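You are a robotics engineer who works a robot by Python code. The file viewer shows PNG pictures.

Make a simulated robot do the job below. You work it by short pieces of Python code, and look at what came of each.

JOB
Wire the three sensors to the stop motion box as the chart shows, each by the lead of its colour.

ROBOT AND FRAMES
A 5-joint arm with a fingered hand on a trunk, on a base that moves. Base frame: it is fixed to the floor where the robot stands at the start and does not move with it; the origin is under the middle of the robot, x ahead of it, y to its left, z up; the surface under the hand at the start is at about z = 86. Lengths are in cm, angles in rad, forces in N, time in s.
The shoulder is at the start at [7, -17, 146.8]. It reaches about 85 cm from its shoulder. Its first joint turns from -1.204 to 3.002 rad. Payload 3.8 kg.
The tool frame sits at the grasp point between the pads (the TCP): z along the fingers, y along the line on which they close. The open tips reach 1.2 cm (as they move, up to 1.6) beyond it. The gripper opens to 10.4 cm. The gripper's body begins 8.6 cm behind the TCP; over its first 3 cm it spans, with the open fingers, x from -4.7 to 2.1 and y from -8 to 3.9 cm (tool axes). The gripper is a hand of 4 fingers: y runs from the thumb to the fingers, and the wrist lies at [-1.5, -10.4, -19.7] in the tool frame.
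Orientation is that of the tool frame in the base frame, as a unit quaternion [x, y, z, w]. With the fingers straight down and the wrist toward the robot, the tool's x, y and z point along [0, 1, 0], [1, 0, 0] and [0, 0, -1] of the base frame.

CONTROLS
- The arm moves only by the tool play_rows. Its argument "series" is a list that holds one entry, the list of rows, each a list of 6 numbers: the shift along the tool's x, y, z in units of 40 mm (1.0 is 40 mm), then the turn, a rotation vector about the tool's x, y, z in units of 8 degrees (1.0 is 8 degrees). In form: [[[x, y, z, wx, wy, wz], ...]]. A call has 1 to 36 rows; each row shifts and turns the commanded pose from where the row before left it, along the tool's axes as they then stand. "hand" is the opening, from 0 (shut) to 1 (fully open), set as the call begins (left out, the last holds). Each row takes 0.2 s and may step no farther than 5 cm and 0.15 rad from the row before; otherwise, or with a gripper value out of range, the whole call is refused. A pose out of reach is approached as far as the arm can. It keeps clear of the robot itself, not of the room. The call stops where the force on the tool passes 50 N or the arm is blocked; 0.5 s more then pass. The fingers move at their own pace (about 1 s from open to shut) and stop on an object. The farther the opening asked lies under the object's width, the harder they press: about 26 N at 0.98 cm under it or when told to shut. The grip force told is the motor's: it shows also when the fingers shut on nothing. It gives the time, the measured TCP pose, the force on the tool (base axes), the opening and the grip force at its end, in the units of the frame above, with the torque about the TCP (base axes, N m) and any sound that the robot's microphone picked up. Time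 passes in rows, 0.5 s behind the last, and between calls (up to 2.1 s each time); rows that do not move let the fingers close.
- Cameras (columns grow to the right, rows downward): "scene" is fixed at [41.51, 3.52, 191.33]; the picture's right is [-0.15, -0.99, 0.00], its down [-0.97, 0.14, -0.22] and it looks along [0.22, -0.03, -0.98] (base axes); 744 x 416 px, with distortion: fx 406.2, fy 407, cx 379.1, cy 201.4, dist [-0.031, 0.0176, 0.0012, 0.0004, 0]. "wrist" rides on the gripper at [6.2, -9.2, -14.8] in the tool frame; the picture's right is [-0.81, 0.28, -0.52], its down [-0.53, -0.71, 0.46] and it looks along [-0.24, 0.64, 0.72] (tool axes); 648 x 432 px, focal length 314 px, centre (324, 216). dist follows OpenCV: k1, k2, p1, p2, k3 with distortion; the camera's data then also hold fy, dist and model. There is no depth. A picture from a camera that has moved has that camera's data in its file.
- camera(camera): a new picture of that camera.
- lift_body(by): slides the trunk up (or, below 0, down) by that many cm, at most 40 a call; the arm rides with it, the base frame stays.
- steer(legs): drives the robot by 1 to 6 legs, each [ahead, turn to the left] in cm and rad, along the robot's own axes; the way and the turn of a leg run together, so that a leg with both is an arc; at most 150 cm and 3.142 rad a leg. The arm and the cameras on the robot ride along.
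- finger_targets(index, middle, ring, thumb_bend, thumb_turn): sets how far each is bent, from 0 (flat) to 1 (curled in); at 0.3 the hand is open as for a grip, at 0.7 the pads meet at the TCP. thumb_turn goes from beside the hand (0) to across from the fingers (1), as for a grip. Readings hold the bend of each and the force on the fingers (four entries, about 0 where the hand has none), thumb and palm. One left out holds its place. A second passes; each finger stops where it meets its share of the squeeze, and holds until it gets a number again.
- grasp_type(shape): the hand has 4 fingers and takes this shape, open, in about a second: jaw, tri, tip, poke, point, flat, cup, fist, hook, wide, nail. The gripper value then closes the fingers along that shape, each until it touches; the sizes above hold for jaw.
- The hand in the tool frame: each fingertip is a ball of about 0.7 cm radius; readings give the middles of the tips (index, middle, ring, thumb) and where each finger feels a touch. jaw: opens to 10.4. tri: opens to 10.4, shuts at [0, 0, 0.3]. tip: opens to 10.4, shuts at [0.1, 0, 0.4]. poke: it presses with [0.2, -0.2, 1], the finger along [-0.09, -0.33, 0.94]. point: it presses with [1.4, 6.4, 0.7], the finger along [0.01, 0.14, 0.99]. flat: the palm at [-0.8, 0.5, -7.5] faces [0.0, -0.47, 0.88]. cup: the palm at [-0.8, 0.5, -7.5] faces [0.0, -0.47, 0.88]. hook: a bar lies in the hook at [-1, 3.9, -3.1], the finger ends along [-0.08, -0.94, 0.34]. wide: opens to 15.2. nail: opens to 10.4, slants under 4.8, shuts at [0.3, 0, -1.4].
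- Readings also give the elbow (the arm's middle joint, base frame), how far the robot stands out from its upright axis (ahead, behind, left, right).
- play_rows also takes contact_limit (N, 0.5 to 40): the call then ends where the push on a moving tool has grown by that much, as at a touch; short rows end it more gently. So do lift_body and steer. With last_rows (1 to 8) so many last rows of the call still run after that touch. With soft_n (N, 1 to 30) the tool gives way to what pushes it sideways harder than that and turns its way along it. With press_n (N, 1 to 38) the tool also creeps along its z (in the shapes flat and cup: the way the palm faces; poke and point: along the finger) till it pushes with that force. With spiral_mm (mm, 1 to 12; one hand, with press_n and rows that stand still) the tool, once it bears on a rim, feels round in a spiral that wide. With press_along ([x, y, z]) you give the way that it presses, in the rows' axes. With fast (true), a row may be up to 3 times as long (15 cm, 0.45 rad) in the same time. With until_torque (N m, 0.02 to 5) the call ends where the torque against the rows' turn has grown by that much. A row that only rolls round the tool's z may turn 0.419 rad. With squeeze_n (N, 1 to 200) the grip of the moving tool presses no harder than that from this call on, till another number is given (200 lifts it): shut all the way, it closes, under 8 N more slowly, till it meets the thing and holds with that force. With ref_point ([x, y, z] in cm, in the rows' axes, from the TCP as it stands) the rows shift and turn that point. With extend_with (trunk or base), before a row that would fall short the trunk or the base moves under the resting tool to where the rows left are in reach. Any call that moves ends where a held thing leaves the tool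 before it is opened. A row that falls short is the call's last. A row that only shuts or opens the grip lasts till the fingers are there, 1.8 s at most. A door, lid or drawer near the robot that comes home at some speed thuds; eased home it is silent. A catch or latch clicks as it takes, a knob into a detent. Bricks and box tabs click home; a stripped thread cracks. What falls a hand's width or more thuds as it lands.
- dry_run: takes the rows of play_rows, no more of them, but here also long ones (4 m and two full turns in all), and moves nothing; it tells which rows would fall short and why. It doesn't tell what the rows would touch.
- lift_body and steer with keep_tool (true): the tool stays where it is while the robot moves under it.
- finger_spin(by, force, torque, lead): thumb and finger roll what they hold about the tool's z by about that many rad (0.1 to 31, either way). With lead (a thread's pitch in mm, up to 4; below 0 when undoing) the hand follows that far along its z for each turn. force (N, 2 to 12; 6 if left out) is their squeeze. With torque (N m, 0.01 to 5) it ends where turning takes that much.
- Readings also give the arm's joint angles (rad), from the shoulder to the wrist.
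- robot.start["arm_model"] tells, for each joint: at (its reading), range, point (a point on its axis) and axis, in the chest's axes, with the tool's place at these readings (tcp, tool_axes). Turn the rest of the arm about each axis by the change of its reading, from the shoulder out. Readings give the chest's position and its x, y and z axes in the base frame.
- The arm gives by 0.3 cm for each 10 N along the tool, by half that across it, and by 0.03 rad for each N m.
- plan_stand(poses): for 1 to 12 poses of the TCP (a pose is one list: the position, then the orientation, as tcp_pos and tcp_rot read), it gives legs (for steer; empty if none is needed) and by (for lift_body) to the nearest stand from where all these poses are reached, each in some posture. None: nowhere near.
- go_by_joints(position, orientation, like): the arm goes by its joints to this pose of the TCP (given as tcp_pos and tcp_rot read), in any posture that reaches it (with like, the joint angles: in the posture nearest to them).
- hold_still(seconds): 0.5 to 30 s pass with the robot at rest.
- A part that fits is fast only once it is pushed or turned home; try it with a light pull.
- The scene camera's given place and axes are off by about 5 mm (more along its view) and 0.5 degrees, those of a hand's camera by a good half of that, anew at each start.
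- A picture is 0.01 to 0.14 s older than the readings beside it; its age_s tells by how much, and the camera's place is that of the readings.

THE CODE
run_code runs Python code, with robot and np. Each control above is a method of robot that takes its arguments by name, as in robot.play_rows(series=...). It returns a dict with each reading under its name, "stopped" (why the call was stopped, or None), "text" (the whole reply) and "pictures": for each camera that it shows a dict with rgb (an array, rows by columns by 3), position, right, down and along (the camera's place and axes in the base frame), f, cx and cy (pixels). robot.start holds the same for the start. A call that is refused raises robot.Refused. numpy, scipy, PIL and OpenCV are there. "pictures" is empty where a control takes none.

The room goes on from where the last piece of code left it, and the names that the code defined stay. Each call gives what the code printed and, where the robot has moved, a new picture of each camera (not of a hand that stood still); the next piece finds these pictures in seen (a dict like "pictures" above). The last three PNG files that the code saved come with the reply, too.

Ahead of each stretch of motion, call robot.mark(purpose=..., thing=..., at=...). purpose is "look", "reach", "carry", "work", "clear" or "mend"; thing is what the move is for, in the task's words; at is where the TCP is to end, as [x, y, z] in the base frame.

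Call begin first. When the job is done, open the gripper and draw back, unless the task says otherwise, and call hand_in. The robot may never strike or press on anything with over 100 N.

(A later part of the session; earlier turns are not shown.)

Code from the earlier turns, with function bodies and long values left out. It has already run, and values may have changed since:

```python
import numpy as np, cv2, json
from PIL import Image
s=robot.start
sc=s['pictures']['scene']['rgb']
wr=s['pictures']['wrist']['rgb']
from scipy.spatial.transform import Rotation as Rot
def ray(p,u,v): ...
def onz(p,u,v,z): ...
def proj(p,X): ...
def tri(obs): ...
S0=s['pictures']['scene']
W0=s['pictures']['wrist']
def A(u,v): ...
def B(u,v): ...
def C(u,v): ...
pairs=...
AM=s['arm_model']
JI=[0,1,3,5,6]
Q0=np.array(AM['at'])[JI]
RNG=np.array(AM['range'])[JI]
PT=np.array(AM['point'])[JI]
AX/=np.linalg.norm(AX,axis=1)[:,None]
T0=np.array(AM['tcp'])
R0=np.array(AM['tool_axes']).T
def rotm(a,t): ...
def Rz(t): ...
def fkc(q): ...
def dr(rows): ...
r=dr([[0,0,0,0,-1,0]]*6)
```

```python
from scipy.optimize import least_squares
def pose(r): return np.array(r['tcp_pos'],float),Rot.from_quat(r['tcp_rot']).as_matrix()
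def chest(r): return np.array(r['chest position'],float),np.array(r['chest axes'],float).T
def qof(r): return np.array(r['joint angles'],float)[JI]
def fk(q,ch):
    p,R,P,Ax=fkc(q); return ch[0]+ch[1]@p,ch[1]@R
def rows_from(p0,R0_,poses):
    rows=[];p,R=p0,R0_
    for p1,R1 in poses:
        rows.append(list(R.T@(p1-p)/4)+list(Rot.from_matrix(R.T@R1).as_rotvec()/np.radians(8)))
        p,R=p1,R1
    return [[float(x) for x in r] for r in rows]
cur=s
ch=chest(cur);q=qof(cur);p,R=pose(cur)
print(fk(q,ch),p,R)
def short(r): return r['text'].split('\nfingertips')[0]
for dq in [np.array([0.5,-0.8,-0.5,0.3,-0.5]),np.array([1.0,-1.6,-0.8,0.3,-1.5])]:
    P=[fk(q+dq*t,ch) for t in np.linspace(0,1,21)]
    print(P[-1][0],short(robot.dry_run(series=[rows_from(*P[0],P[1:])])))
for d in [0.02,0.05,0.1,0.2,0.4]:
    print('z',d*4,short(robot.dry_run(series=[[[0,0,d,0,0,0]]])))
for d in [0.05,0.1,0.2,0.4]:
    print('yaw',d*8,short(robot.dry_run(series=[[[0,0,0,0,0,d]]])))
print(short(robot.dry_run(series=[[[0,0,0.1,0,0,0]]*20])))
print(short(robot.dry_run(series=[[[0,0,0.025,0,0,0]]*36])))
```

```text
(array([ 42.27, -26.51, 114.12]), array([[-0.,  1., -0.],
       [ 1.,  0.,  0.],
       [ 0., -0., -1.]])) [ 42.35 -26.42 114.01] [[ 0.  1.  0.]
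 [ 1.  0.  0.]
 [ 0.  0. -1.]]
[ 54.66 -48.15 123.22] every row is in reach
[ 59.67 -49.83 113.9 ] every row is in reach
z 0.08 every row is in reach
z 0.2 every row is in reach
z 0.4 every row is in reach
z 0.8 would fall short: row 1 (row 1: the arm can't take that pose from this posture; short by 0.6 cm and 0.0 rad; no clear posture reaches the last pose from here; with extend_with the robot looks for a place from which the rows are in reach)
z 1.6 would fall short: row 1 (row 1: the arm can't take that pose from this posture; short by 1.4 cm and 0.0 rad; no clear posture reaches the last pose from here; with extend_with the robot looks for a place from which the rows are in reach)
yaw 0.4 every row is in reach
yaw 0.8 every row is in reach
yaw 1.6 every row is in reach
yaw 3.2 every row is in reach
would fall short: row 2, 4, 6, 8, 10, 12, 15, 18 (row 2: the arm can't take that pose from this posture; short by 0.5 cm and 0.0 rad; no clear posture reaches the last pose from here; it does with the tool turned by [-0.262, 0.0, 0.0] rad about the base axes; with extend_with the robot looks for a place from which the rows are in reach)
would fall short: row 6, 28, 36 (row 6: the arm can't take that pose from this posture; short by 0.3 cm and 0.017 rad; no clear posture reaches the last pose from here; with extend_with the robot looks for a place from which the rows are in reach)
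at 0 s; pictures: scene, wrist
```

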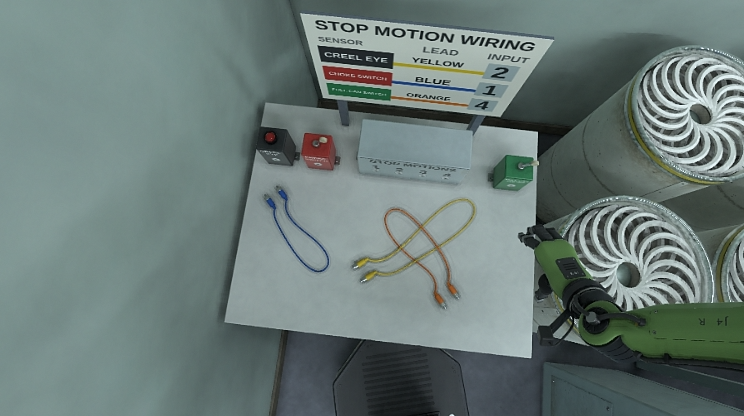

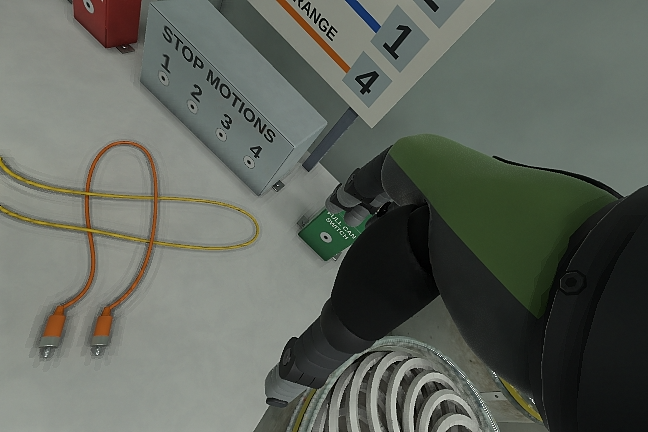

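```python
TA=np.radians(-14.8); NU=np.array([np.cos(TA),np.sin(TA),0]); NV=np.array([-np.sin(TA),np.cos(TA),0]); UP=np.array([0,0,1.])
def tb(p): p=np.array(p); return np.stack([p@NU,p@NV,p[...,2]],-1)
def bt(u,v,z): return u*NU+v*NV+z*UP
WT=R0.T@(PT[3]-T0); WD=R0.T@AX[4]; SH=PT[1].copy()
_,RZ0,PZ,_=fkc(np.zeros(5))
EL=PZ[2]-PZ[1]; FA=PZ[3]-PZ[2]
def Ry(t): return rotm((0,1,0),t)
def Rx(t): return rotm((1,0,0),t)
L1=np.linalg.norm(EL);L2=np.linalg.norm(FA);a1=np.arctan2(EL[0],-EL[2]);a2=np.arctan2(FA[0],-FA[2])
def wrap(a): return (a+np.pi)%(2*np.pi)-np.pi
def ik_branches(p,R):
    # p,R in chest frame -> list of (q,residual angle)
    r=p+R@WT-SH; w=R@WD; d=np.linalg.norm(r)
    c=(d*d-L1*L1-L2*L2)/(2*L1*L2)
    if abs(c)>1: return []
    j4=np.arccos(c)+a1-a2
    v=EL+Ry(-j4)@FA
    sn=r[1]/v[2]
    if abs(sn)>1: return []
    out=[]
    for j2 in (np.arcsin(sn),np.pi-np.arcsin(sn)):
        v2=Rx(-j2)@v
        j1=wrap(np.arctan2(r[0],-r[2])-np.arctan2(v2[0],-v2[2]))
        M=Ry(-j1)@Rx(-j2)@Ry(-j4); wl=M.T@w
        j6=np.arctan2(wl[0],-wl[2]); res=np.arcsin(wl[1])
        N=(M@Ry(-j6)).T@R@RZ0.T
        j7=-np.arctan2(N[1,0]-N[0,1],N[0,0]+N[1,1])
        out.append((np.array([j1,j2,j4,j6,j7]),res))
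    return out
print(ik_branches(*fkc(Q0)[:2]),Q0)
def toolR(az,sg,th,roll=0,pitch=0):
    # plug points along azimuth az; tool z tilted by th toward the tip
    f=np.array([np.cos(az),np.sin(az),0]);dn=-UP
    z=np.sin(th)*f+np.cos(th)*dn; x=sg*(np.cos(th)*f-np.sin(th)*dn); y=np.cross(z,x)
    return rotm(f,roll)@np.stack([x,y,z],1)
def mkch(x,y,psi,z): return np.array([x,y,z],float),Rz(psi)
def inl(q,m=0.05): return np.all(q>RNG[:,0]+m) and np.all(q<RNG[:,1]-m)
CAM=np.array([6.2,-9.2,-14.8])
BOXES=[((27.8,-25,80),(87.7,52,86)),((70.2,-4.3,86),(80.2,22.4,99.8)),((69.7,-20.4,86),(76,-13.5,100)),((70,29.8,86),(76,36.8,101)),((70,41,86),(76,48,98.5)),((81,-11,103),(84,33,132)),((-100,55,0),(200,70,300)),((20,-100,0),(130,-27,93)),((-100,-100,0),(20,-58,170))]
BL=np.array([b[0] for b in BOXES],float);BH=np.array([b[1] for b in BOXES],float)
def sdist(P):
    T=tb(P)[:,None,:]; D=np.maximum(BL-T,T-BH); return (np.linalg.norm(np.maximum(D,0),axis=2)+np.minimum(D.max(2),0)).min(1)
def clear(q,ch):
    p,R,P,_=fkc(q)
    pts=[P[2],(P[1]+P[2])/2,P[2]*.67+P[3]*.33,P[2]*.33+P[3]*.67,P[3],P[4],p+R@CAM,p+R@np.array([-1.3,-4,-11])]
    rad=np.array([6.5,6.5,5.5,5,4.5,4.2,2.8,4])
    d=sdist(np.array(pts)@ch[1].T+ch[0])-rad
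    return d.min(),int(d.argmin())
PL={'b1':((68.8,28.7),29),'b2':((70.7,25.3),27.5),'y1':((49.4,7.1),113),'y2':((45.8,5.6),110),'o1':((37.6,-11.3),204),'o2':((39.4,-15.0),204)}
SO={'in1':(70.2,18.2),'in2':(70.2,12.1),'in4':(70.2,0.1),'green':(69.7,-16.9),'red':(70.05,33.3),'black':(69.9,44.6)}
def sols(p,R,ch):
    return ik_branches(ch[1].T@(p-ch[0]),ch[1].T@R)
import itertools,time
t0=time.time()
for nm in ['b1','y1','o1']:
  for sg,th in [(1,10),(1,28),(-1,10),(-1,45)]:
    R=toolR(np.radians(PL[nm][1]),sg,np.radians(th));p=np.array([*PL[nm][0],86.8]);res=[]
    for u,v,psi in itertools.product([-10,0,10,18],[-15,-7,0,9,18],range(-90,130,15)):
        xy=bt(u,v,0);prev={}
        for h in np.arange(104,149,2.):
            ch=mkch(xy[0],xy[1],np.radians(psi),h)
            for b,(q,e) in enumerate(sols(p,R,ch)):
                if abs(e)<0.05 and inl(q):
                    c=clear(q,ch)
                    if c[0]>0: res.append((u,v,psi,h,q,e,c))
    print(nm,sg,th,len(res),'headings',sorted(set(r[2] for r in res)))
    res.sort(key=lambda r:np.hypot(r[0],r[1])+abs(r[2])*0.1)
    seen_=set()
    for r in res:
        if r[:3] in seen_: continue
        seen_.add(r[:3]);print('   ',r[:4],r[4],round(r[5],2),np.round(r[6],1))
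        if len(seen_)>=5:break
print(time.time()-t0)
```

```text
[(array([-0.04,  0.74,  2.34, -1.51,  0.52]), np.float64(0.5491242500988461)), (array([-0.93,  2.4 ,  2.34, -0.77,  2.4 ]), np.float64(8.144802565035642e-05))] [-0.93  2.4   2.34 -0.77  2.4 ]
b1 1 10 0 headings []
b1 1 28 42 headings [60, 75, 90, 105]
    (0, 0, 90, np.float64(140.0)) [ 0.05  0.78  0.93 -1.32  2.62] 0.05 [1.2 6. ]
    (0, -7, 90, np.float64(132.0)) [ 0.27  0.83  0.93 -1.47  2.45] 0.02 [1.2 6. ]
    (0, 9, 75, np.float64(132.0)) [-0.05  0.79  1.52 -1.66  2.5 ] 0.02 [1.2 6. ]
    (-10, 0, 75, np.float64(106.0)) [ 0.66  0.97  1.27 -1.87  1.94] -0.02 [0.1 0. ]
    (0, 9, 90, np.float64(148.0)) [-0.12  0.7   0.85 -1.11  2.75] 0.0 [1.3 6. ]
b1 -1 10 43 headings [45, 60, 75, 90, 105, 120]
    (0, 0, 75, np.float64(116.0)) [-0.91  1.92  1.03  0.87  1.2 ] -0.05 [2.9 5. ]
    (0, 0, 105, np.float64(128.0)) [-0.96  1.26  0.47  1.13  0.96] -0.05 [2.9 4. ]
    (0, 9, 60, np.float64(110.0)) [-0.73  2.09  1.3   0.83  1.21] 0.04 [2.9 4. ]
    (0, -7, 90, np.float64(116.0)) [-0.93  1.73  0.69  1.05  1.22] -0.03 [2.9 4. ]
    (10, 0, 75, np.float64(122.0)) [-0.89  1.9   1.46  0.45  1.19] -0.02 [2.9 4. ]
b1 -1 45 51 headings [45, 60, 75, 90, 105]
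    (0, 0, 75, np.float64(124.0)) [-0.59  1.42  1.44  0.14  0.38] 0.01 [4.1 6. ]
    (0, 0, 90, np.float64(138.0)) [-0.52  1.02  0.91  0.44  0.12] -0.03 [4.1 6. ]
    (0, -7, 75, np.float64(114.0)) [-0.64  1.75  1.43  0.14  0.72] -0.04 [4.1 6. ]
    (0, 9, 60, np.float64(118.0)) [-0.64  1.67  1.7   0.09  0.47] -0.04 [4.1 6. ]
    (0, -7, 90, np.float64(130.0)) [-0.58  1.24  1.07  0.3   0.35] -0.03 [4.1 6. ]
y1 1 10 136 headings [0, 15, 30, 45, 60, 75, 90]
    (0, 0, 15, np.float64(118.0)) [ 0.28 -0.22  2.14 -1.8  -0.09] 0.01 [0.4 0. ]
    (0, 0, 45, np.float64(122.0)) [-0.98  2.15  2.35 -0.89  2.56] -0.0 [7.4 7. ]
    (0, 0, 60, np.float64(132.0)) [-0.91  1.27  2.15 -0.84  1.9 ] -0.04 [7.2 7. ]
    (0, -7, 15, np.float64(136.0)) [ 0.15 -0.3   1.57 -1.11 -0.14] -0.04 [7.5 7. ]
    (0, 9, 0, np.float64(116.0)) [ 0.3  -0.34  2.17 -1.93 -0.32] 0.04 [1.2 0. ]
y1 1 28 93 headings [15, 30, 45, 60, 75, 90, 120]
    (0, 0, 30, np.float64(104.0)) [-0.46  2.39  2.36 -0.31  2.86] 0.02 [6. 7.]
    (0, 0, 60, np.float64(140.0)) [-0.74  0.87  1.74 -0.25  1.65] -0.01 [5.9 7. ]
    (0, -7, 45, np.float64(114.0)) [-0.7   2.06  2.29 -0.57  2.67] 0.02 [6.1 7. ]
    (-10, 0, 30, np.float64(104.0)) [-0.54  2.35  1.99 -0.01  2.79] -0.01 [5.8 7. ]
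    (0, -7, 60, np.float64(130.0)) [-0.75  1.21  2.03 -0.52  2.  ] 0.01 [6. 7.]
y1 -1 10 2 headings [60, 75]
    (0, -15, 60, np.float64(116.0)) [-1.09  2.51  1.29  1.31  0.12] 0.04 [8. 7.]
    (18, -15, 75, np.float64(124.0)) [-1.07  2.35  1.86  0.68  0.24] 0.04 [8. 7.]
y1 -1 45 25 headings [30, 45, 60, 75]
    (0, 0, 45, np.float64(110.0)) [-0.84  2.24  1.58  1.37 -0.37] 0.03 [3.8 4. ]
    (0, 9, 30, np.float64(104.0)) [-0.77  2.47  1.62  1.5  -0.45] -0.01 [3.8 4. ]
    (0, -7, 60, np.float64(118.0)) [-0.99  2.01  1.43  1.3  -0.42] 0.04 [3.8 4. ]
    (10, 0, 45, np.float64(112.0)) [-0.79  2.25  1.96  1.02 -0.33] 0.03 [3.8 4. ]
    (10, 9, 30, np.float64(104.0)) [-0.62  2.45  2.04  1.2  -0.35] -0.0 [3.8 4. ]
o1 1 10 15 headings [-30, 15, 30, 45, 120]
    (0, 0, 15, np.float64(108.0)) [-0.59  2.47  2.14  0.76  1.19] 0.04 [7.6 7. ]
    (0, -7, 30, np.float64(122.0)) [-0.98  2.27  2.07  0.42  1.07] -0.01 [7.3 7. ]
    (-10, 9, 15, np.float64(122.0)) [-1.09  2.35  1.59  0.92  0.84] 0.01 [7.4 7. ]
    (-10, -7, 30, np.float64(118.0)) [-0.91  2.27  1.73  0.79  1.11] 0.02 [7.5 7. ]
    (10, -7, 30, np.float64(118.0)) [-0.87  2.27  2.46  0.09  1.13] 0.04 [7.6 7. ]
o1 1 28 17 headings [-30, -15, 15, 30, 45]
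    (0, -7, 30, np.float64(114.0)) [-0.86  2.38  1.95  0.86  1.39] 0.02 [6. 7.]
    (-10, 9, 15, np.float64(116.0)) [-1.1   2.48  1.43  1.29  1.1 ] 0.03 [6. 7.]
    (-10, -7, 30, np.float64(104.0)) [-0.73  2.39  1.57  1.34  1.48] 0.03 [6.1 7. ]
    (10, -7, 30, np.float64(110.0)) [-0.67  2.39  2.34  0.6   1.51] 0.04 [6.1 7. ]
    (0, -15, 45, np.float64(120.0)) [-0.97  2.17  1.86  0.75  1.4 ] 0.03 [6. 7.]
o1 -1 10 32 headings [30, 45, 60, 75, 90]
    (0, 0, 60, np.float64(148.0)) [-0.6   0.45  1.74 -1.68  2.28] 0.03 [8. 7.]
    (0, -7, 60, np.float64(144.0)) [-0.45  0.43  1.84 -1.92  2.22] 0.01 [7.9 7. ]
    (0, 9, 45, np.float64(140.0)) [-0.73  0.61  2.07 -1.8   2.17] 0.05 [8.1 7. ]
    (-10, 0, 45, np.float64(142.0)) [-0.29  0.56  1.72 -1.83  1.93] 0.02 [7.9 7. ]
    (-10, 9, 30, np.float64(136.0)) [-0.26  0.59  1.93 -1.92  1.71] -0.04 [7.6 7. ]
o1 -1 45 6 headings [45, 60]
    (-10, 9, 45, np.float64(144.0)) [-0.08  0.57  1.18 -1.94  1.43] 0.03 [4.1 6. ]
    (-10, -15, 60, np.float64(144.0)) [ 0.39  0.46  0.62 -1.93  1.56] -0.04 [4.1 6. ]
    (10, 18, 45, np.float64(146.0)) [-0.63  0.39  1.66 -1.94  1.74] 0.0 [4.1 6. ]
14.132618188858032
at 0 s; pictures: none, as the robot has not moved
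```

```python
def clear(q,ch):
    p,R,P,_=fkc(q)
    pts=[P[2],(P[1]+P[2])/2,P[2]*.67+P[3]*.33,P[2]*.33+P[3]*.67,P[3],P[4],p+R@CAM,p+R@np.array([-1.3,-4,-11])]
    rad=np.array([6.5,6.5,5.5,5,4.5,4.2,2.3,3.5])
    d=sdist(np.array(pts)@ch[1].T+ch[0])-rad
    return d.min(),int(d.argmin())
def roll_sols(p,az,sg,th,ch,lo,hi,step=4):
    out=[];prev=None
    for ro in np.arange(lo,hi+.1,step):
        S=sols(p,toolR(az,sg,th,np.radians(ro)),ch)
        if prev is not None and len(S)==2 and len(prev)==2:
            for b in range(2):
                e0,e1=prev[b][1],S[b][1]
                if e0*e1<=0 and abs(e0-e1)<0.5:
                    f=e0/(e0-e1); r_=ro-step+step*f
                    S2=sols(p,toolR(az,sg,th,np.radians(r_)),ch)
                    if S2 and inl(S2[b][0]): out.append((r_,S2[b][0],clear(S2[b][0],ch)))
        prev=S
    return out
def table_for(u,v,th,names,psis,hs,sg=1):
    xy=bt(u,v,0)
    for nm in names:
        print(nm,'stand',u,v,'th',th); print('     ',' '.join('%4d'%h for h in hs))
        for psi in psis:
            line=[]
            for h in hs:
                ch=mkch(xy[0],xy[1],np.radians(psi),h)
                if nm in SO: o=roll_sols(bt(SO[nm][0]-2,SO[nm][1],90.6),TA,sg,np.radians(th),ch,-24,92,8)
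                else: o=roll_sols(np.array([*PL[nm][0],87]),np.radians(PL[nm][1]),sg,np.radians(th),ch,-21,21,6)
                o=[x for x in o if x[2][0]>0]
                line.append('%4d'%min(o,key=lambda x:abs(x[0]))[0] if o else '   .')
            if any(l!='   .' for l in line): print('%4d '%psi,' '.join(line))
table_for(0,0,10,['o1','o2','y1','y2','b2','b1','green','in4','in2','in1','red','black'],range(-30,121,10),range(108,149,4))
```

```text
o1 stand 0 0 th 10
       108  112  116  120  124  128  132  136  140  144  148
 -20     .    .    .    .    .    .    .    .    .    9   10
 -10     .    .    .    .    .    .    .    .    .   16   17
  20     .    .  -17   -5    .    .    .    .    .    .    .
o2 stand 0 0 th 10
       108  112  116  120  124  128  132  136  140  144  148
 -20     .    .    .    .    .    .    .    .   11   12   14
 -10     .    .    .    .    .    .    .    .   19   20    .
  20     .    .    .  -14   -3    .    .    .    .    .    .
y1 stand 0 0 th 10
       108  112  116  120  124  128  132  136  140  144  148
   0     .    .    .    .    .    .    .    .    .    .    8
  10     .    .    .    .   -4    0    4    8   13   18    .
  40     .    .    .    0    8  -18  -17  -16  -15  -14  -14
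  50     .    .    .    .   -1   -9   -9   -8   -7   -6   -6
  60     .    .    .    .    .    .    2    0   -1   -1    0
  70     .    .    .    .    .    .    .    .    6    5    4
  80     .    .    .    .    .    .    .    .    .   12    9
  90     .    .    .    .    .    .    .    .    .    .   15
y2 stand 0 0 th 10
       108  112  116  120  124  128  132  136  140  144  148
   0     .    .    .    .    .    .    .    .    .    .    6
  10     .    .    .    .    .   -4    0    4    8   13   18
  40     .    .    .    .    8  -12  -10   -9   -8   -7   -7
  50     .    .    .    .    0   -5   -4   -3   -2   -1   -1
  60     .    .    .    .    .    .    .    3    2    3    3
  70     .    .    .    .    .    .    .    .   10    8    7
  80     .    .    .    .    .    .    .    .    .   15   13
  90     .    .    .    .    .    .    .    .    .    .   18
b2 stand 0 0 th 10
       108  112  116  120  124  128  132  136  140  144  148
  60     .    .    .   16   16   17   18   19    .    .    .
  70     .    .    .    5    5    6    7    9   12    .    .
  80     .    .    .    .    .    .   -3   -1    2    .    .
b1 stand 0 0 th 10
       108  112  116  120  124  128  132  136  140  144  148
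  60     .    .    .   19   19   19   20    .    .    .    .
  70     .    .    .    .    8    9   10   12   15    .    .
green stand 0 0 th 10
       108  112  116  120  124  128  132  136  140  144  148
 -30    40   40   41   41   41    .    .    .    .    .    .
 -20     .    .   38   38   38   38   38   38    .    .    .
 -10     .    .    .   32   32   32   32   32   32    .    .
   0     .    .    .    .   24   24   24   25   25   26    .
  10    78   73   67   61    .   14   15   16   17   18   20
  20     .    .    .   78   68    .    4    5    7    9   11
  30     .    .    .    .    .    .   -8   -6   -3   -1    2
  40     .    .    .    .    .    .    .  -19  -16  -12   -8
  50     .    .    .    .    .    .   77    .    .    .    .
  90     .    .   52   53    .    .    .    .    .    .    .
in4 stand 0 0 th 10
       108  112  116  120  124  128  132  136  140  144  148
 -20    45   46   46   47   47   47    .    .    .    .    .
 -10     .    .   43   43   43   43   43   42    .    .    .
   0     .    .    .    .   37   37   37   37   37   37    .
  10     .    .    .    .    .   29   29   30   30   31   32
  20     .   76   69   62   56    .   20   21   22   23   24
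  30     .    .    .    .   73   61    9   10   12   13   15
  40     .    .    .    .    .    .   65   -1    0    3    5
  50     .    .    .    .    .    .    .    .  -11   -8   -4
  60     .    .    .    .    .    .    .    .    .  -19    .
  70     .    .    .    .    .    .    .    .   79    .    .
  90     .    .    .    .    .   77    .    .    .    .    .
 100     .    .    .    .   65   64   62    .    .    .    .
in2 stand 0 0 th 10
       108  112  116  120  124  128  132  136  140  144  148
 -10    47   48   49   49   49   49    .    .    .    .    .
   0     .    .   44   45   45   45   44   44    .    .    .
  10     .    .    .   38   38   38   38   38   39    .    .
  20     .    .    .    .    .   30   31   31   32   32    .
  30     .   80   71   63   57    .   21   22   23   24   26
  40     .    .    .    .   75   62    .   11   12   14   17
  50     .    .    .    .    .    .    .    0    1    4    .
  60     .    .    .    .    .    .    .  -12   -9   -6    .
  90     .    .    .    .    .    .    .    .    .   59    .
 100     .    .    .    .   81   79   77    .    .    .    .
 110     .    .    .    .   66   66   64    .    .    .    .
in1 stand 0 0 th 10
       108  112  116  120  124  128  132  136  140  144  148
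   0    46   47   47   48   48   48    .    .    .    .    .
  10     .    .   42   42   42   42   42   42    .    .    .
  20     .    .    .    .   35   35   35   36   36    .    .
  30    71   66   61    .    .   27   27   27   28   29    .
  40     .    .    .   73   63    .   17   17   19   20    .
  50     .    .    .    .    .   72    .    6    8   10    .
  60     .    .    .    .    .    .    .   -4   -2    1    .
  90     .    .    .    .    .    .    .    .    .   63    .
 110     .    .    .    .   73   72   70   67    .    .    .
 120     .    .   60   61   61    .    .    .    .    .    .
red stand 0 0 th 10
       108  112  116  120  124  128  132  136  140  144  148
  20    44   44   45   45    .    .    .    .    .    .    .
  30     .   39   39   39   39   39    .    .    .    .    .
  40     .    .    .   31   31   31    .   33    .    .    .
  50     .    .   73   65   22   22    .   24    .    .    .
  60     .    .    .    .   73   12    .   16    .    .    .
  70     .    .    .    .    .    3    .    .    .    .    .
  80     .    .    .    .    .    .    .   74    .    .    .
  90     .    .    .    .    .    .    .    .   72    .    .
 100     .    .    .    .    .    .    .    .   61    .    .
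 110     .    .    .    .    .    .    .   79   60    .    .
 120     .   76   76   76   75   73   70    .    .    .    .
black stand 0 0 th 10
       108  112  116  120  124  128  132  136  140  144  148
  60     .    .   70    .    .    .    .    .    .    .    .
  70     .    .    .    .   67    .    .    .    .    .    .
  80     .    .   16    .    .   72    .    .    .    .    .
 100     .    .    .    .    .    .    .   73    .    .    .
 110     .    .    .    .    .    .    .   70    .    .    .
at 0 s; pictures: none, as the robot has not moved
```

```python
table_for(8,8,10,['o1','o2','y1','y2','b2','b1','green','in4','in2','in1','red','black'],range(-30,101,10),range(112,149,4))
```

```text
o1 stand 8 8 th 10
       112  116  120  124  128  132  136  140  144  148
 -30     .    .    .    .    .    .    .    .    .    3
 -20     .    .    .    .    .    .    .    .    .   12
 -10     .    .    .    .    .    .    .    .   20    .
o2 stand 8 8 th 10
       112  116  120  124  128  132  136  140  144  148
 -30     .    .    .    .    .    .    .    .    .    7
 -20     .    .    .    .    .    .    .    .   15   16
   0   -13   -5    .    .    .    .    .    .    .    .
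y1 stand 8 8 th 10
       112  116  120  124  128  132  136  140  144  148
   0     .    .    .    .    .    .    .    .   12   15
  10     .    .    2    6   10   15   19    .    .    .
  40     .    .    .    .   -7   -6   -6   -6   -6   -6
  50     .    .    .    .    .    2    2    2    1    1
  60     .    .    .    .    .    .   11    9    8    7
  70     .    .    .    .    .    .    .    .   14   12
  80     .    .    .    .    .    .    .    .    .   18
y2 stand 8 8 th 10
       112  116  120  124  128  132  136  140  144  148
   0     .    .    .    .    .    .    .    .   12   15
  10     .    .    .    4    9   13   18    .    .    .
  30     .    .    .    .    .  -13  -13  -14  -15  -17
  40     .    .    .    .    .    0    0    0    0    0
  50     .    .    .    .    .    7    6    6    6    6
  60     .    .    .    .    .    .   14   12   11   11
  70     .    .    .    .    .    .    .    .   17   16
  80     .    .    .    .    .    .    .    .    .   20
b2 stand 8 8 th 10
       112  116  120  124  128  132  136  140  144  148
  60     .    .    .    .    .   11   13   14   16   18
  70     .    .    .    .    .    0    2    4    6    9
  80     .    .    .    .    .    .    .    .   -3    0
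b1 stand 8 8 th 10
       112  116  120  124  128  132  136  140  144  148
  60     .    .    .    .    .   15   16   18   19    .
  70     .    .    .    .    .    .    .    .   10   12
green stand 8 8 th 10
       112  116  120  124  128  132  136  140  144  148
 -30     .    .    .   38   38   38   38   38   38    .
 -20     .    .    .    .   31   31   32   32   32   32
 -10     .    .    .    .   23   23   24   24   25   26
   0    78   72   65   58    .   14   15   16   17   19
  10     .    .    .   74   64    3    4    6    8   10
  20     .    .    .    .    .    .   -6   -3   -1    1
  30     .    .    .    .    .    .  -19  -15  -11   -8
  40     .    .    .    .    .    .   71    .    .  -18
  70     .    .    .    .   70    .    .    .    .    .
  80     .    .    .   61    .    .    .    .    .    .
in4 stand 8 8 th 10
       112  116  120  124  128  132  136  140  144  148
 -30     .    .    .   51   51   50   50   49   47    .
 -20     .    .    .   45   45   45   45   44   44   43
 -10     .    .    .    .   38   38   38   38   38   38
   0     .    .    .    .    .   30   31   31   32   32
  10     .   77   67   59    .    .   22   23   24   25
  20     .    .    .    .   68    .   12   13   15   16
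  30     .    .    .    .    .    .    .    2    4    6
  40     .    .    .    .    .    .    .    .   -7   -4
  50     .    .    .    .    .    .    .    .    .  -16
  60     .    .    .    .    .    .    .    .   76    .
  80     .    .    .    .    .    .    .   78    .   54
in2 stand 8 8 th 10
       112  116  120  124  128  132  136  140  144  148
 -20     .    .    .    .    .   54   53   52   51    .
 -10     .    .    .   49   49   48   48   48   47   46
   0     .    .    .    .   42   42   42   41   41   41
  10     .    .    .    .    .   33   34   34   34   35
  20     .   78   67   59    .    .   24   25   26   27
  30     .    .    .    .   68    .    .   15   16   18
  40     .    .    .    .    .    .    .    .    5    7
  50     .    .    .    .    .    .    .    .   -7   -5
  60     .    .    .    .    .    .    .    .   79  -17
  70     .    .    .    .    .    .    .    .    .   72
in1 stand 8 8 th 10
       112  116  120  124  128  132  136  140  144  148
 -10     .    .   54   54   54   53   52   52   51    .
   0     .    .    .   47   47   47   47   46   46   45
  10     .    .    .    .   39   39   39   39   39   40
  20    68    .    .    .    .   30   31   31   32   32
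  30     .    .    .   67   57    .   20   21   22   24
  40     .    .    .    .    .   61    .    9   11   13
  50     .    .    .    .    .    .    .    .   -1    1
  60     .    .    .    .    .    .    .    .  -14  -11
  80     .    .    .    .    .    .    .    .    .   60
 100     .    .    .    .    .    .   79    .    .    .
red stand 8 8 th 10
       112  116  120  124  128  132  136  140  144  148
   0     .    .    .    .   58   58   57   55    .    .
  10     .    .   52   52   52   52   51   51   50    .
  20     .    .    .   44   44   44   44   44   44   44
  30     .    .    .    .    .   35   35   36   36   37
  40     .   75   67   60    .    .   25   25   26   28
  50     .    .    .    .   65    .    .   13   15   17
  60     .    .    .    .    .    .    .    0    2    .
  70     .    .    .    .    .    .    .  -11    .    .
  80     .    .    .    .    .    .    .    .   68   80
  90     .    .    .    .    .    .    .    .    .   65
 100     .    .    .    .    .    .    .    .    .   57
black stand 8 8 th 10
       112  116  120  124  128  132  136  140  144  148
  10     .   59   59   59   58   57    .    .    .    .
  20    52   52   53   53   52   52   52    .    .    .
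  30     .    .   44   44   45   45   45   45    .    .
  40     .    .    .   35   35   35   35   36    .    .
  50     .   73   66   60    .   24   25   26   27    .
  60     .    .    .   74   64    .   13    .   18    .
  70     .    .    .    .    .   66    .    .    .    .
  90     .    .    .    .    .    .    .    .   73    .
 100     .    .    .    .    .    .    .    .   62   70
at 0 s; pictures: none, as the robot has not moved
```

```python
def show(nm,u,v,psi,h,th=10,sg=1,daz=0):
    xy=bt(u,v,0);ch=mkch(xy[0],xy[1],np.radians(psi),h)
    if nm in SO: o=roll_sols(bt(SO[nm][0]-2,SO[nm][1],90.6),TA,sg,np.radians(th),ch,-24,92,4)
    else: o=roll_sols(np.array([*PL[nm][0],87]),np.radians(PL[nm][1]+daz),sg,np.radians(th),ch,-30,30,3)
    for r_,q,c in o:
        P=fkc(q)[2]@ch[1].T+ch[0]
        print(nm,(u,v,psi,h),'roll %.0f'%r_,q,'clear %.1f(%d)'%c,'elbow',P[2],'wrist',P[3])
for a in [('o1',0,0,20,122),('o2',0,0,20,125),('o1',0,0,-20,146),('o1',0,0,-28,146),('o2',0,0,-28,146),('green',0,0,20,124),('green',0,0,20,136),('in4',0,0,20,124),('in4',0,0,20,136),('green',0,0,-20,136),('green',0,0,0,140),('y1',0,0,60,140),('y1',0,0,10,128),('y2',0,0,10,132),('y1',0,0,0,148),('in2',0,0,10,132),('in2',0,0,60,140),('in2',0,0,50,140),('b2',0,0,70,132),('in1',0,0,60,136),('red',0,0,60,128)]: show(*a)
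```

```text
o1 (0, 0, 20, 122) roll 2 [-0.99  2.39  2.07  0.45  0.99] clear 8.3(7) elbow [ 41.31 -27.73 133.01] wrist [ 45.99 -18.09 106.6 ]
o2 (0, 0, 20, 125) roll 0 [-1.09  2.3   1.9   0.58  0.88] clear 8.1(7) elbow [ 41.15 -29.99 132.81] wrist [ 48.09 -22.47 106.22]
o1 (0, 0, -20, 146) roll 10 [ 0.38 -0.33  0.92 -1.71 -2.08] clear 8.6(7) elbow [ 18.22 -12.79 117.26] wrist [ 44.91 -15.67 107.69]
green (0, 0, 20, 124) roll 69 [-1.    1.87  1.22  0.72 -1.99] clear 1.9(7) elbow [ 32.87 -40.58 126.88] wrist [ 52.78 -46.05 107.24]
green (0, 0, 20, 136) roll 6 [ 0.34  0.61  1.27 -1.74  2.  ] clear 1.9(7) elbow [ 30.3  -27.61 110.69] wrist [ 58.58 -24.12 110.69]
in4 (0, 0, 20, 124) roll 56 [-1.08  2.37  1.49  0.34 -1.56] clear 2.1(7) elbow [ 41.87 -28.06 132.9 ] wrist [ 58.65 -25.82 109.97]
in4 (0, 0, 20, 136) roll 21 [ 0.53  0.36  1.19 -1.74  2.08] clear 2.1(7) elbow [ 33.98 -18.54 110.16] wrist [ 61.93 -13.39 112.26]
green (0, 0, -20, 136) roll 38 [ 0.99 -0.04  0.41 -1.26  1.62] clear 1.9(7) elbow [ 29.39 -27.42 119.9 ] wrist [ 55.48 -35.86 112.14]
green (0, 0, 0, 140) roll 26 [ 0.64  0.27  0.91 -1.44  1.77] clear 2.0(7) elbow [ 28.85 -26.03 115.5 ] wrist [ 56.68 -31.32 112.41]
y1 (0, 0, 60, 140) roll -1 [-0.67  0.8   1.9  -0.7   1.38] clear 8.0(7) elbow [ 33.1  -25.26 119.62] wrist [ 41.37  -1.65 105.97]
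y1 (0, 0, 10, 128) roll 0 [ 0.13 -0.31  1.91 -1.45 -0.22] clear 8.1(7) elbow [15.19 -4.16 96.31] wrist [ 41.78  -1.47 106.22]
y2 (0, 0, 10, 132) roll -0 [-0.03 -0.3   1.95 -1.32 -0.22] clear 8.1(7) elbow [10.02 -5.1  99.55] wrist [ 37.63  -2.6  106.15]
y1 (0, 0, 0, 148) roll 8 [ 0.27 -0.33  1.   -0.85 -0.31] clear 8.6(7) elbow [ 18.38  -6.08 117.78] wrist [ 44.33  -0.39 107.47]
in2 (0, 0, 10, 132) roll 39 [ 0.76  0.04  1.   -1.63  2.08] clear 1.9(7) elbow [ 35.22 -12.45 109.49] wrist [ 63.29  -8.26 112.08]
in2 (0, 0, 60, 140) roll -10 [ 0.38  0.72  0.74 -1.79  2.41] clear 1.7(7) elbow [ 43.64  -2.94 117.39] wrist [ 67.77   8.69 107.67]
in2 (0, 0, 50, 140) roll 2 [ 0.44  0.61  0.9  -1.77  2.37] clear 1.9(7) elbow [ 41.74  -6.98 116.14] wrist [ 66.82   5.1  110.06]
b2 (0, 0, 70, 132) roll 8 [ 0.55  0.64  0.91 -1.61  2.  ] clear 2.6(6) elbow [ 42.96   9.62 110.22] wrist [ 62.77  29.91 107.41]
in1 (0, 0, 60, 136) roll -5 [ 0.49  0.71  0.81 -1.89  2.4 ] clear 1.8(7) elbow [ 44.67  -0.69 114.67] wrist [ 68.93  13.07 108.81]
red (0, 0, 60, 128) roll 13 [ 0.84  0.63  0.72 -1.87  2.41] clear 1.7(7) elbow [ 46.7    7.01 111.95] wrist [ 71.07  21.77 111.62]
at 0 s; pictures: none, as the robot has not moved
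```

```python
from scipy.optimize import brentq
def margin(q): return float(np.minimum(q-RNG[:,0],RNG[:,1]-q).min())
def h_for(p,R,x,y,psi,b,lo=104,hi=148.5):
    out=[];prev=None
    for h in np.arange(lo,hi,1.):
        S=sols(p,R,mkch(x,y,psi,h))
        if S and prev is not None and prev*S[b][1]<=0:
            hh=brentq(lambda h_:sols(p,R,mkch(x,y,psi,h_))[b][1],h-1,h); out.append((hh,sols(p,R,mkch(x,y,psi,hh))[b][0]))
        prev=S[b][1] if S else None
    return out
for psi in [12,15,18,21,24,27]:
    print('psi',psi)
    for nm in ['o2','o1']:
        for h,q in h_for(np.array([*PL[nm][0],87]),toolR(np.radians(204),1,np.radians(9)),0,0,np.radians(psi),1):
            print('  ',nm,round(h,1),q,round(margin(q),2))
            for tg in (['green'] if nm=='o2' else ['in4']):
                for du in (-8,-2):
                    for r_,q2,c in roll_sols(bt(SO[tg][0]+du,SO[tg][1],90.6),TA,1,np.radians(9),mkch(0,0,np.radians(psi),h),-24,100,4):
                        if q2[1]>1.2: print('       ',tg,du,round(r_),q2,round(margin(q2),2))
```

```text
psi 12
   o2 113.8 [-0.79  2.48  2.    0.74  1.03] 0.08
        green -8 95 [-0.69  1.72  1.38  0.96 -2.  ] 0.46
        green -2 74 [-0.84  2.04  1.26  0.88 -1.88] 0.31
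psi 15
   o2 119.6 [-0.95  2.41  1.96  0.64  0.95] 0.16
        green -2 70 [-0.95  2.    1.25  0.78 -1.93] 0.2
   o1 113.0 [-0.74  2.47  2.13  0.64  1.1 ] 0.09
        in4 -8 75 [-0.72  2.18  1.78  0.39 -1.66] 0.39
        in4 -2 63 [-0.85  2.42  1.52  0.54 -1.53] 0.15
psi 18
   o2 123.2 [-1.04  2.33  1.93  0.59  0.89] 0.11
        green -8 85 [-0.89  1.67  1.33  0.82 -2.12] 0.26
        green -2 67 [-1.02  1.95  1.23  0.72 -1.96] 0.13
   o1 119.1 [-0.91  2.39  2.09  0.52  1.  ] 0.17
        in4 -8 70 [-0.85  2.14  1.76  0.29 -1.72] 0.3
        in4 -2 60 [-0.96  2.36  1.51  0.44 -1.58] 0.19
psi 21
   o2 125.9 [-1.11  2.26  1.89  0.56  0.85] 0.04
        green -2 65 [-1.06  1.89  1.21  0.68 -1.99] 0.09
   o1 122.8 [-1.01  2.32  2.05  0.47  0.94] 0.14
        in4 -8 69 [-0.92  2.08  1.73  0.24 -1.76] 0.23
        in4 -2 59 [-1.03  2.3   1.49  0.38 -1.61] 0.12
psi 24
   o2 128.1 [-1.16  2.19  1.87  0.54  0.81] -0.01
        green -2 64 [-1.1   1.83  1.19  0.66 -2.01] 0.05
   o1 125.6 [-1.09  2.24  2.02  0.43  0.89] 0.07
        in4 -8 68 [-0.97  2.01  1.71  0.21 -1.8 ] 0.18
        in4 -2 58 [-1.08  2.23  1.48  0.35 -1.64] 0.07
psi 27
   o2 129.8 [-1.2   2.12  1.84  0.52  0.78] -0.05
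        green -8 81 [-0.94  1.47  1.2   0.8  -2.22] 0.21
   o1 127.7 [-1.14  2.17  1.99  0.41  0.85] 0.01
        in4 -8 68 [-1.    1.92  1.68  0.2  -1.85] 0.15
at 0 s; pictures: none, as the robot has not moved
```

```python
LOG=[];PICS=[('start',s['pictures'],s)]
def rep(r,tag=''):
    global cur
    cur=r;LOG.append((tag,{k:v for k,v in r.items() if k!='pictures'}))
    print(tag,'| stop:',r['stopped'],'| t',r.get('clock'),'| tcp',r['tcp_pos'],'tb',tb(r['tcp_pos']),'| F',r['wrist_force'],'M',r['moment'],'| gap',r['finger_gap'],'grip',r['grasp_force'])
    print('   q',qof(r),'chest',r['chest position'],'xyh',r['robot x, y, heading'],'out',r['stands out'],'tips',r['fingertips'],'ff',r['finger forces'])
    std={'stopped','text','clock','tcp_pos','tcp_rot','wrist_force','moment','finger_gap','grasp_force','shape','bend','finger forces','fingertips','joint angles','elbow','trunk travel left (down, up)','robot x, y, heading','stands out','chest position','chest axes','pictures'}
    ex={k:v for k,v in r.items() if k not in std}
    if ex: print('   extra',ex)
    return r
def snap(tag):
    d={}
    for c in ('wrist','scene'):
        r=robot.camera(camera=c); d[c]=r['pictures'][c]
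    PICS.append((tag,d,cur)); return d
robot.mark(purpose='reach',thing='orange lead plug',at=[39.4,-15.0,87.0])
rep(robot.grasp_type(shape='tri'),'tri')
rep(robot.steer(legs=[[0,float(np.radians(17))]]),'turn')
d=snap('turned');print(cur['text'])
```

```text
tri | stop: None | t 0.9 | tcp [42.34, -26.42, 114.0] tb [ 47.68 -14.73 114.  ] | F [-0.7, 0.1, 0.6] M [-0.02, -0.01, -0.02] | gap 10.19 grip 0.0
   q [-0.93  2.4   2.34 -0.77  2.4 ] chest [-0.02, -0.13, 146.82] xyh [0.05, -0.31, 0.001] out [49.9, 27.2, 30.9, 47.7] tips [[0.91, 5.78, 0.31], [-0.9, 5.96, 0.44], [-2.51, -0.68, -4.99], [0.02, -5.89, 0.25]] ff [0.0, 0.1, 0.0, 0.0, 0.0, 0.0]
turn | stop: None | t 2.5 | tcp [48.17, -12.81, 114.09] tb [ 49.84  -0.08 114.09] | F [0.5, -0.3, -0.7] M [0.02, -0.03, -0.01] | gap 10.19 grip 0.0
   q [-0.93  2.4   2.35 -0.78  2.4 ] chest [-0.03, -0.15, 146.8] xyh [-0.03, 0.07, 0.298] out [49.8, 27.2, 30.9, 47.8] tips [[0.91, 5.78, 0.31], [-0.9, 5.96, 0.44], [-2.53, -0.78, -5.52], [-0.02, -6.04, 0.18]] ff [0.0, 0.0, 0.0, 0.1, 0.0, 0.1]
clock: 2.5
tcp_pos: [48.17, -12.81, 114.09]
tcp_rot: [0.594, 0.804, 0.0, -0.001]
wrist_force: [0.5, -0.3, -0.7]
moment: [0.02, -0.03, -0.01]
finger_gap: 10.19
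grasp_force: 0.0
shape: tri
bend: [0.31, 0.3, 0.95, 0.3, 0.97]
finger forces: [0.0, 0.0, 0.0, 0.1, 0.0, 0.1]
fingertips: [[0.91, 5.78, 0.31], [-0.9, 5.96, 0.44], [-2.53, -0.78, -5.52], [-0.02, -6.04, 0.18]]
joint angles: [-0.925, 2.402, 0.0, 2.346, 0.0, -0.775, 2.402]
elbow: [39.35, -29.61, 159.5]
trunk travel left (down, up): [-92.0, 2.0]
robot x, y, heading: [-0.03, 0.07, 0.298]
stands out: [49.8, 27.2, 30.9, 47.8]
chest position: [-0.03, -0.15, 146.8]
chest axes: [[0.9555, 0.2949, 0.0005], [-0.2949, 0.9555, 0.0009], [-0.0002, -0.001, 1.0]]
at 2 s; pictures: scene, wrist
```

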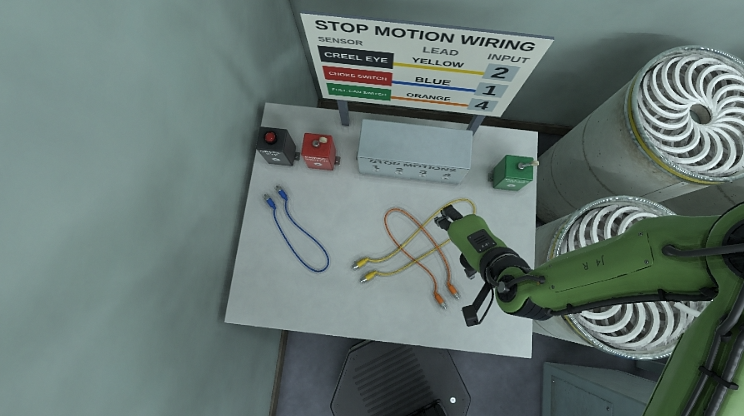

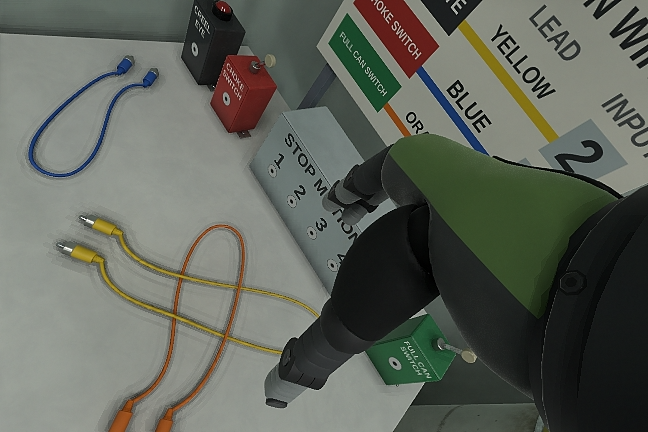

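```python
def crop(p,u,v,hw,hh=None,k=8,grid=10,marks=None):
    hh=hh or hw; im=p['rgb'];u0=int(round(u-hw));v0=int(round(v-hh))
    pad=cv2.copyMakeBorder(im,300,300,300,300,cv2.BORDER_CONSTANT)
    c=pad[v0+300:v0+300+2*hh,u0+300:u0+300+2*hw]
    c=cv2.resize(c,None,fx=k,fy=k,interpolation=cv2.INTER_CUBIC).copy()
    if grid:
        for a in range((u0//grid+1)*grid,u0+2*hw,grid):
            x=int((a-u0+.5)*k);cv2.line(c,(x,0),(x,8),(255,0,255),1);cv2.putText(c,str(a),(x-12,20),0,0.4,(255,0,255),1)
        for a in range((v0//grid+1)*grid,v0+2*hh,grid):
            y=int((a-v0+.5)*k);cv2.line(c,(0,y),(8,y),(255,0,255),1);cv2.putText(c,str(a),(10,y+4),0,0.4,(255,0,255),1)
    if marks is not None:
        for m in marks: cv2.drawMarker(c,(int(round((m[0]-u0+.5)*k-.5)),int(round((m[1]-v0+.5)*k-.5))),(0,255,255),cv2.MARKER_CROSS,9,1)
    return c
def sheet(ims,name,cols=3):
    H=max(i.shape[0] for i in ims);W=max(i.shape[1] for i in ims);rows=(len(ims)+cols-1)//cols
    o=np.zeros((H*rows,W*min(cols,len(ims)),3),np.uint8)
    for n,i in enumerate(ims): o[n//cols*H:n//cols*H+i.shape[0],n%cols*W:n%cols*W+i.shape[1]]=i
    Image.fromarray(o).save(name)
def hole(p,u,v,r=2.2,it=4):
    g=p['rgb'].astype(float).mean(2)
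    for _ in range(it):
        U,V=np.meshgrid(np.arange(int(u)-8,int(u)+10),np.arange(int(v)-8,int(v)+10))
        U=np.clip(U,0,g.shape[1]-1);V=np.clip(V,0,g.shape[0]-1)
        G=g[V,U];D=np.hypot(U-u,V-v);m=np.clip(r+.5-D,0,1)
        hi=np.percentile(G[D<r+1.5],75);w=np.clip(hi-G-0.2*(hi-G[D<r].min()),0,None)*m
        u,v=(w*U).sum()/w.sum(),(w*V).sum()/w.sum()
    return float(u),float(v)
W1=PICS[1][1]['wrist'];S1=PICS[1][1]['scene']
H0={k:hole(W0,*uv) for k,uv in dict(in1=(163,78),in2=(192,106.3),in3=(221,134.3),in4=(248.7,161.7),green=(325.7,236.7),red=(88,4.5)).items()}
H1={k:hole(W1,*uv) for k,uv in dict(in1=(273,171),in2=(292.5,201),in3=(312.5,233),in4=(333,265),green=(394.5,364),red=(226,99),black=(195,48)).items()}
print(H0);print(H1)
for k in H0: print(k,tb(tri([(W0,*H0[k]),(W1,*H1[k])])[0]),tri([(W0,*H0[k]),(W1,*H1[k])])[1])
sheet([crop(W1,230,70,70,70,6,20,H1.values()),crop(W1,420,350,70,70,6,20,H1.values())],'a.png')
sheet([crop(W1,90,238,45,36,10),crop(W1,140,75,36,36,10)],'b.png')
sheet([crop(S1,515,172,32,32,12),crop(S1,297,148,50,32,10)],'c.png')
```

```text
{'in1': (162.8602082728139, 78.02222148424181), 'in2': (191.9304507416567, 106.4233288579325), 'in3': (220.42316302738342, 134.3556959694045), 'in4': (248.4347787569238, 161.75662045938608), 'green': (325.308614790646, 236.95797911664408), 'red': (87.82693068818361, 4.566426427061408)}
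{'in1': (271.60567294385305, 170.5531528314586), 'in2': (291.05208485065884, 201.06202689212415), 'in3': (311.0771243221717, 232.53043153752685), 'in4': (331.8781337136876, 265.1035141138015), 'green': (394.43382414394915, 363.24378620235785), 'red': (225.565926276129, 98.3808524145899), 'black': (194.06681905301724, 48.71642879997836)}
in1 [69.71 17.55 91.41] [0.04, 0.04]
in2 [69.72 11.61 91.36] [0.04, 0.04]
in3 [69.75  5.68 91.28] [0.04, 0.04]
in4 [69.72 -0.28 91.29] [0.03, 0.03]
green [ 69.83 -17.2   91.05] [0.03, 0.03]
red [69.56 32.21 91.67] [0.06, 0.06]
at 2 s; pictures: a.png, b.png, c.png
```

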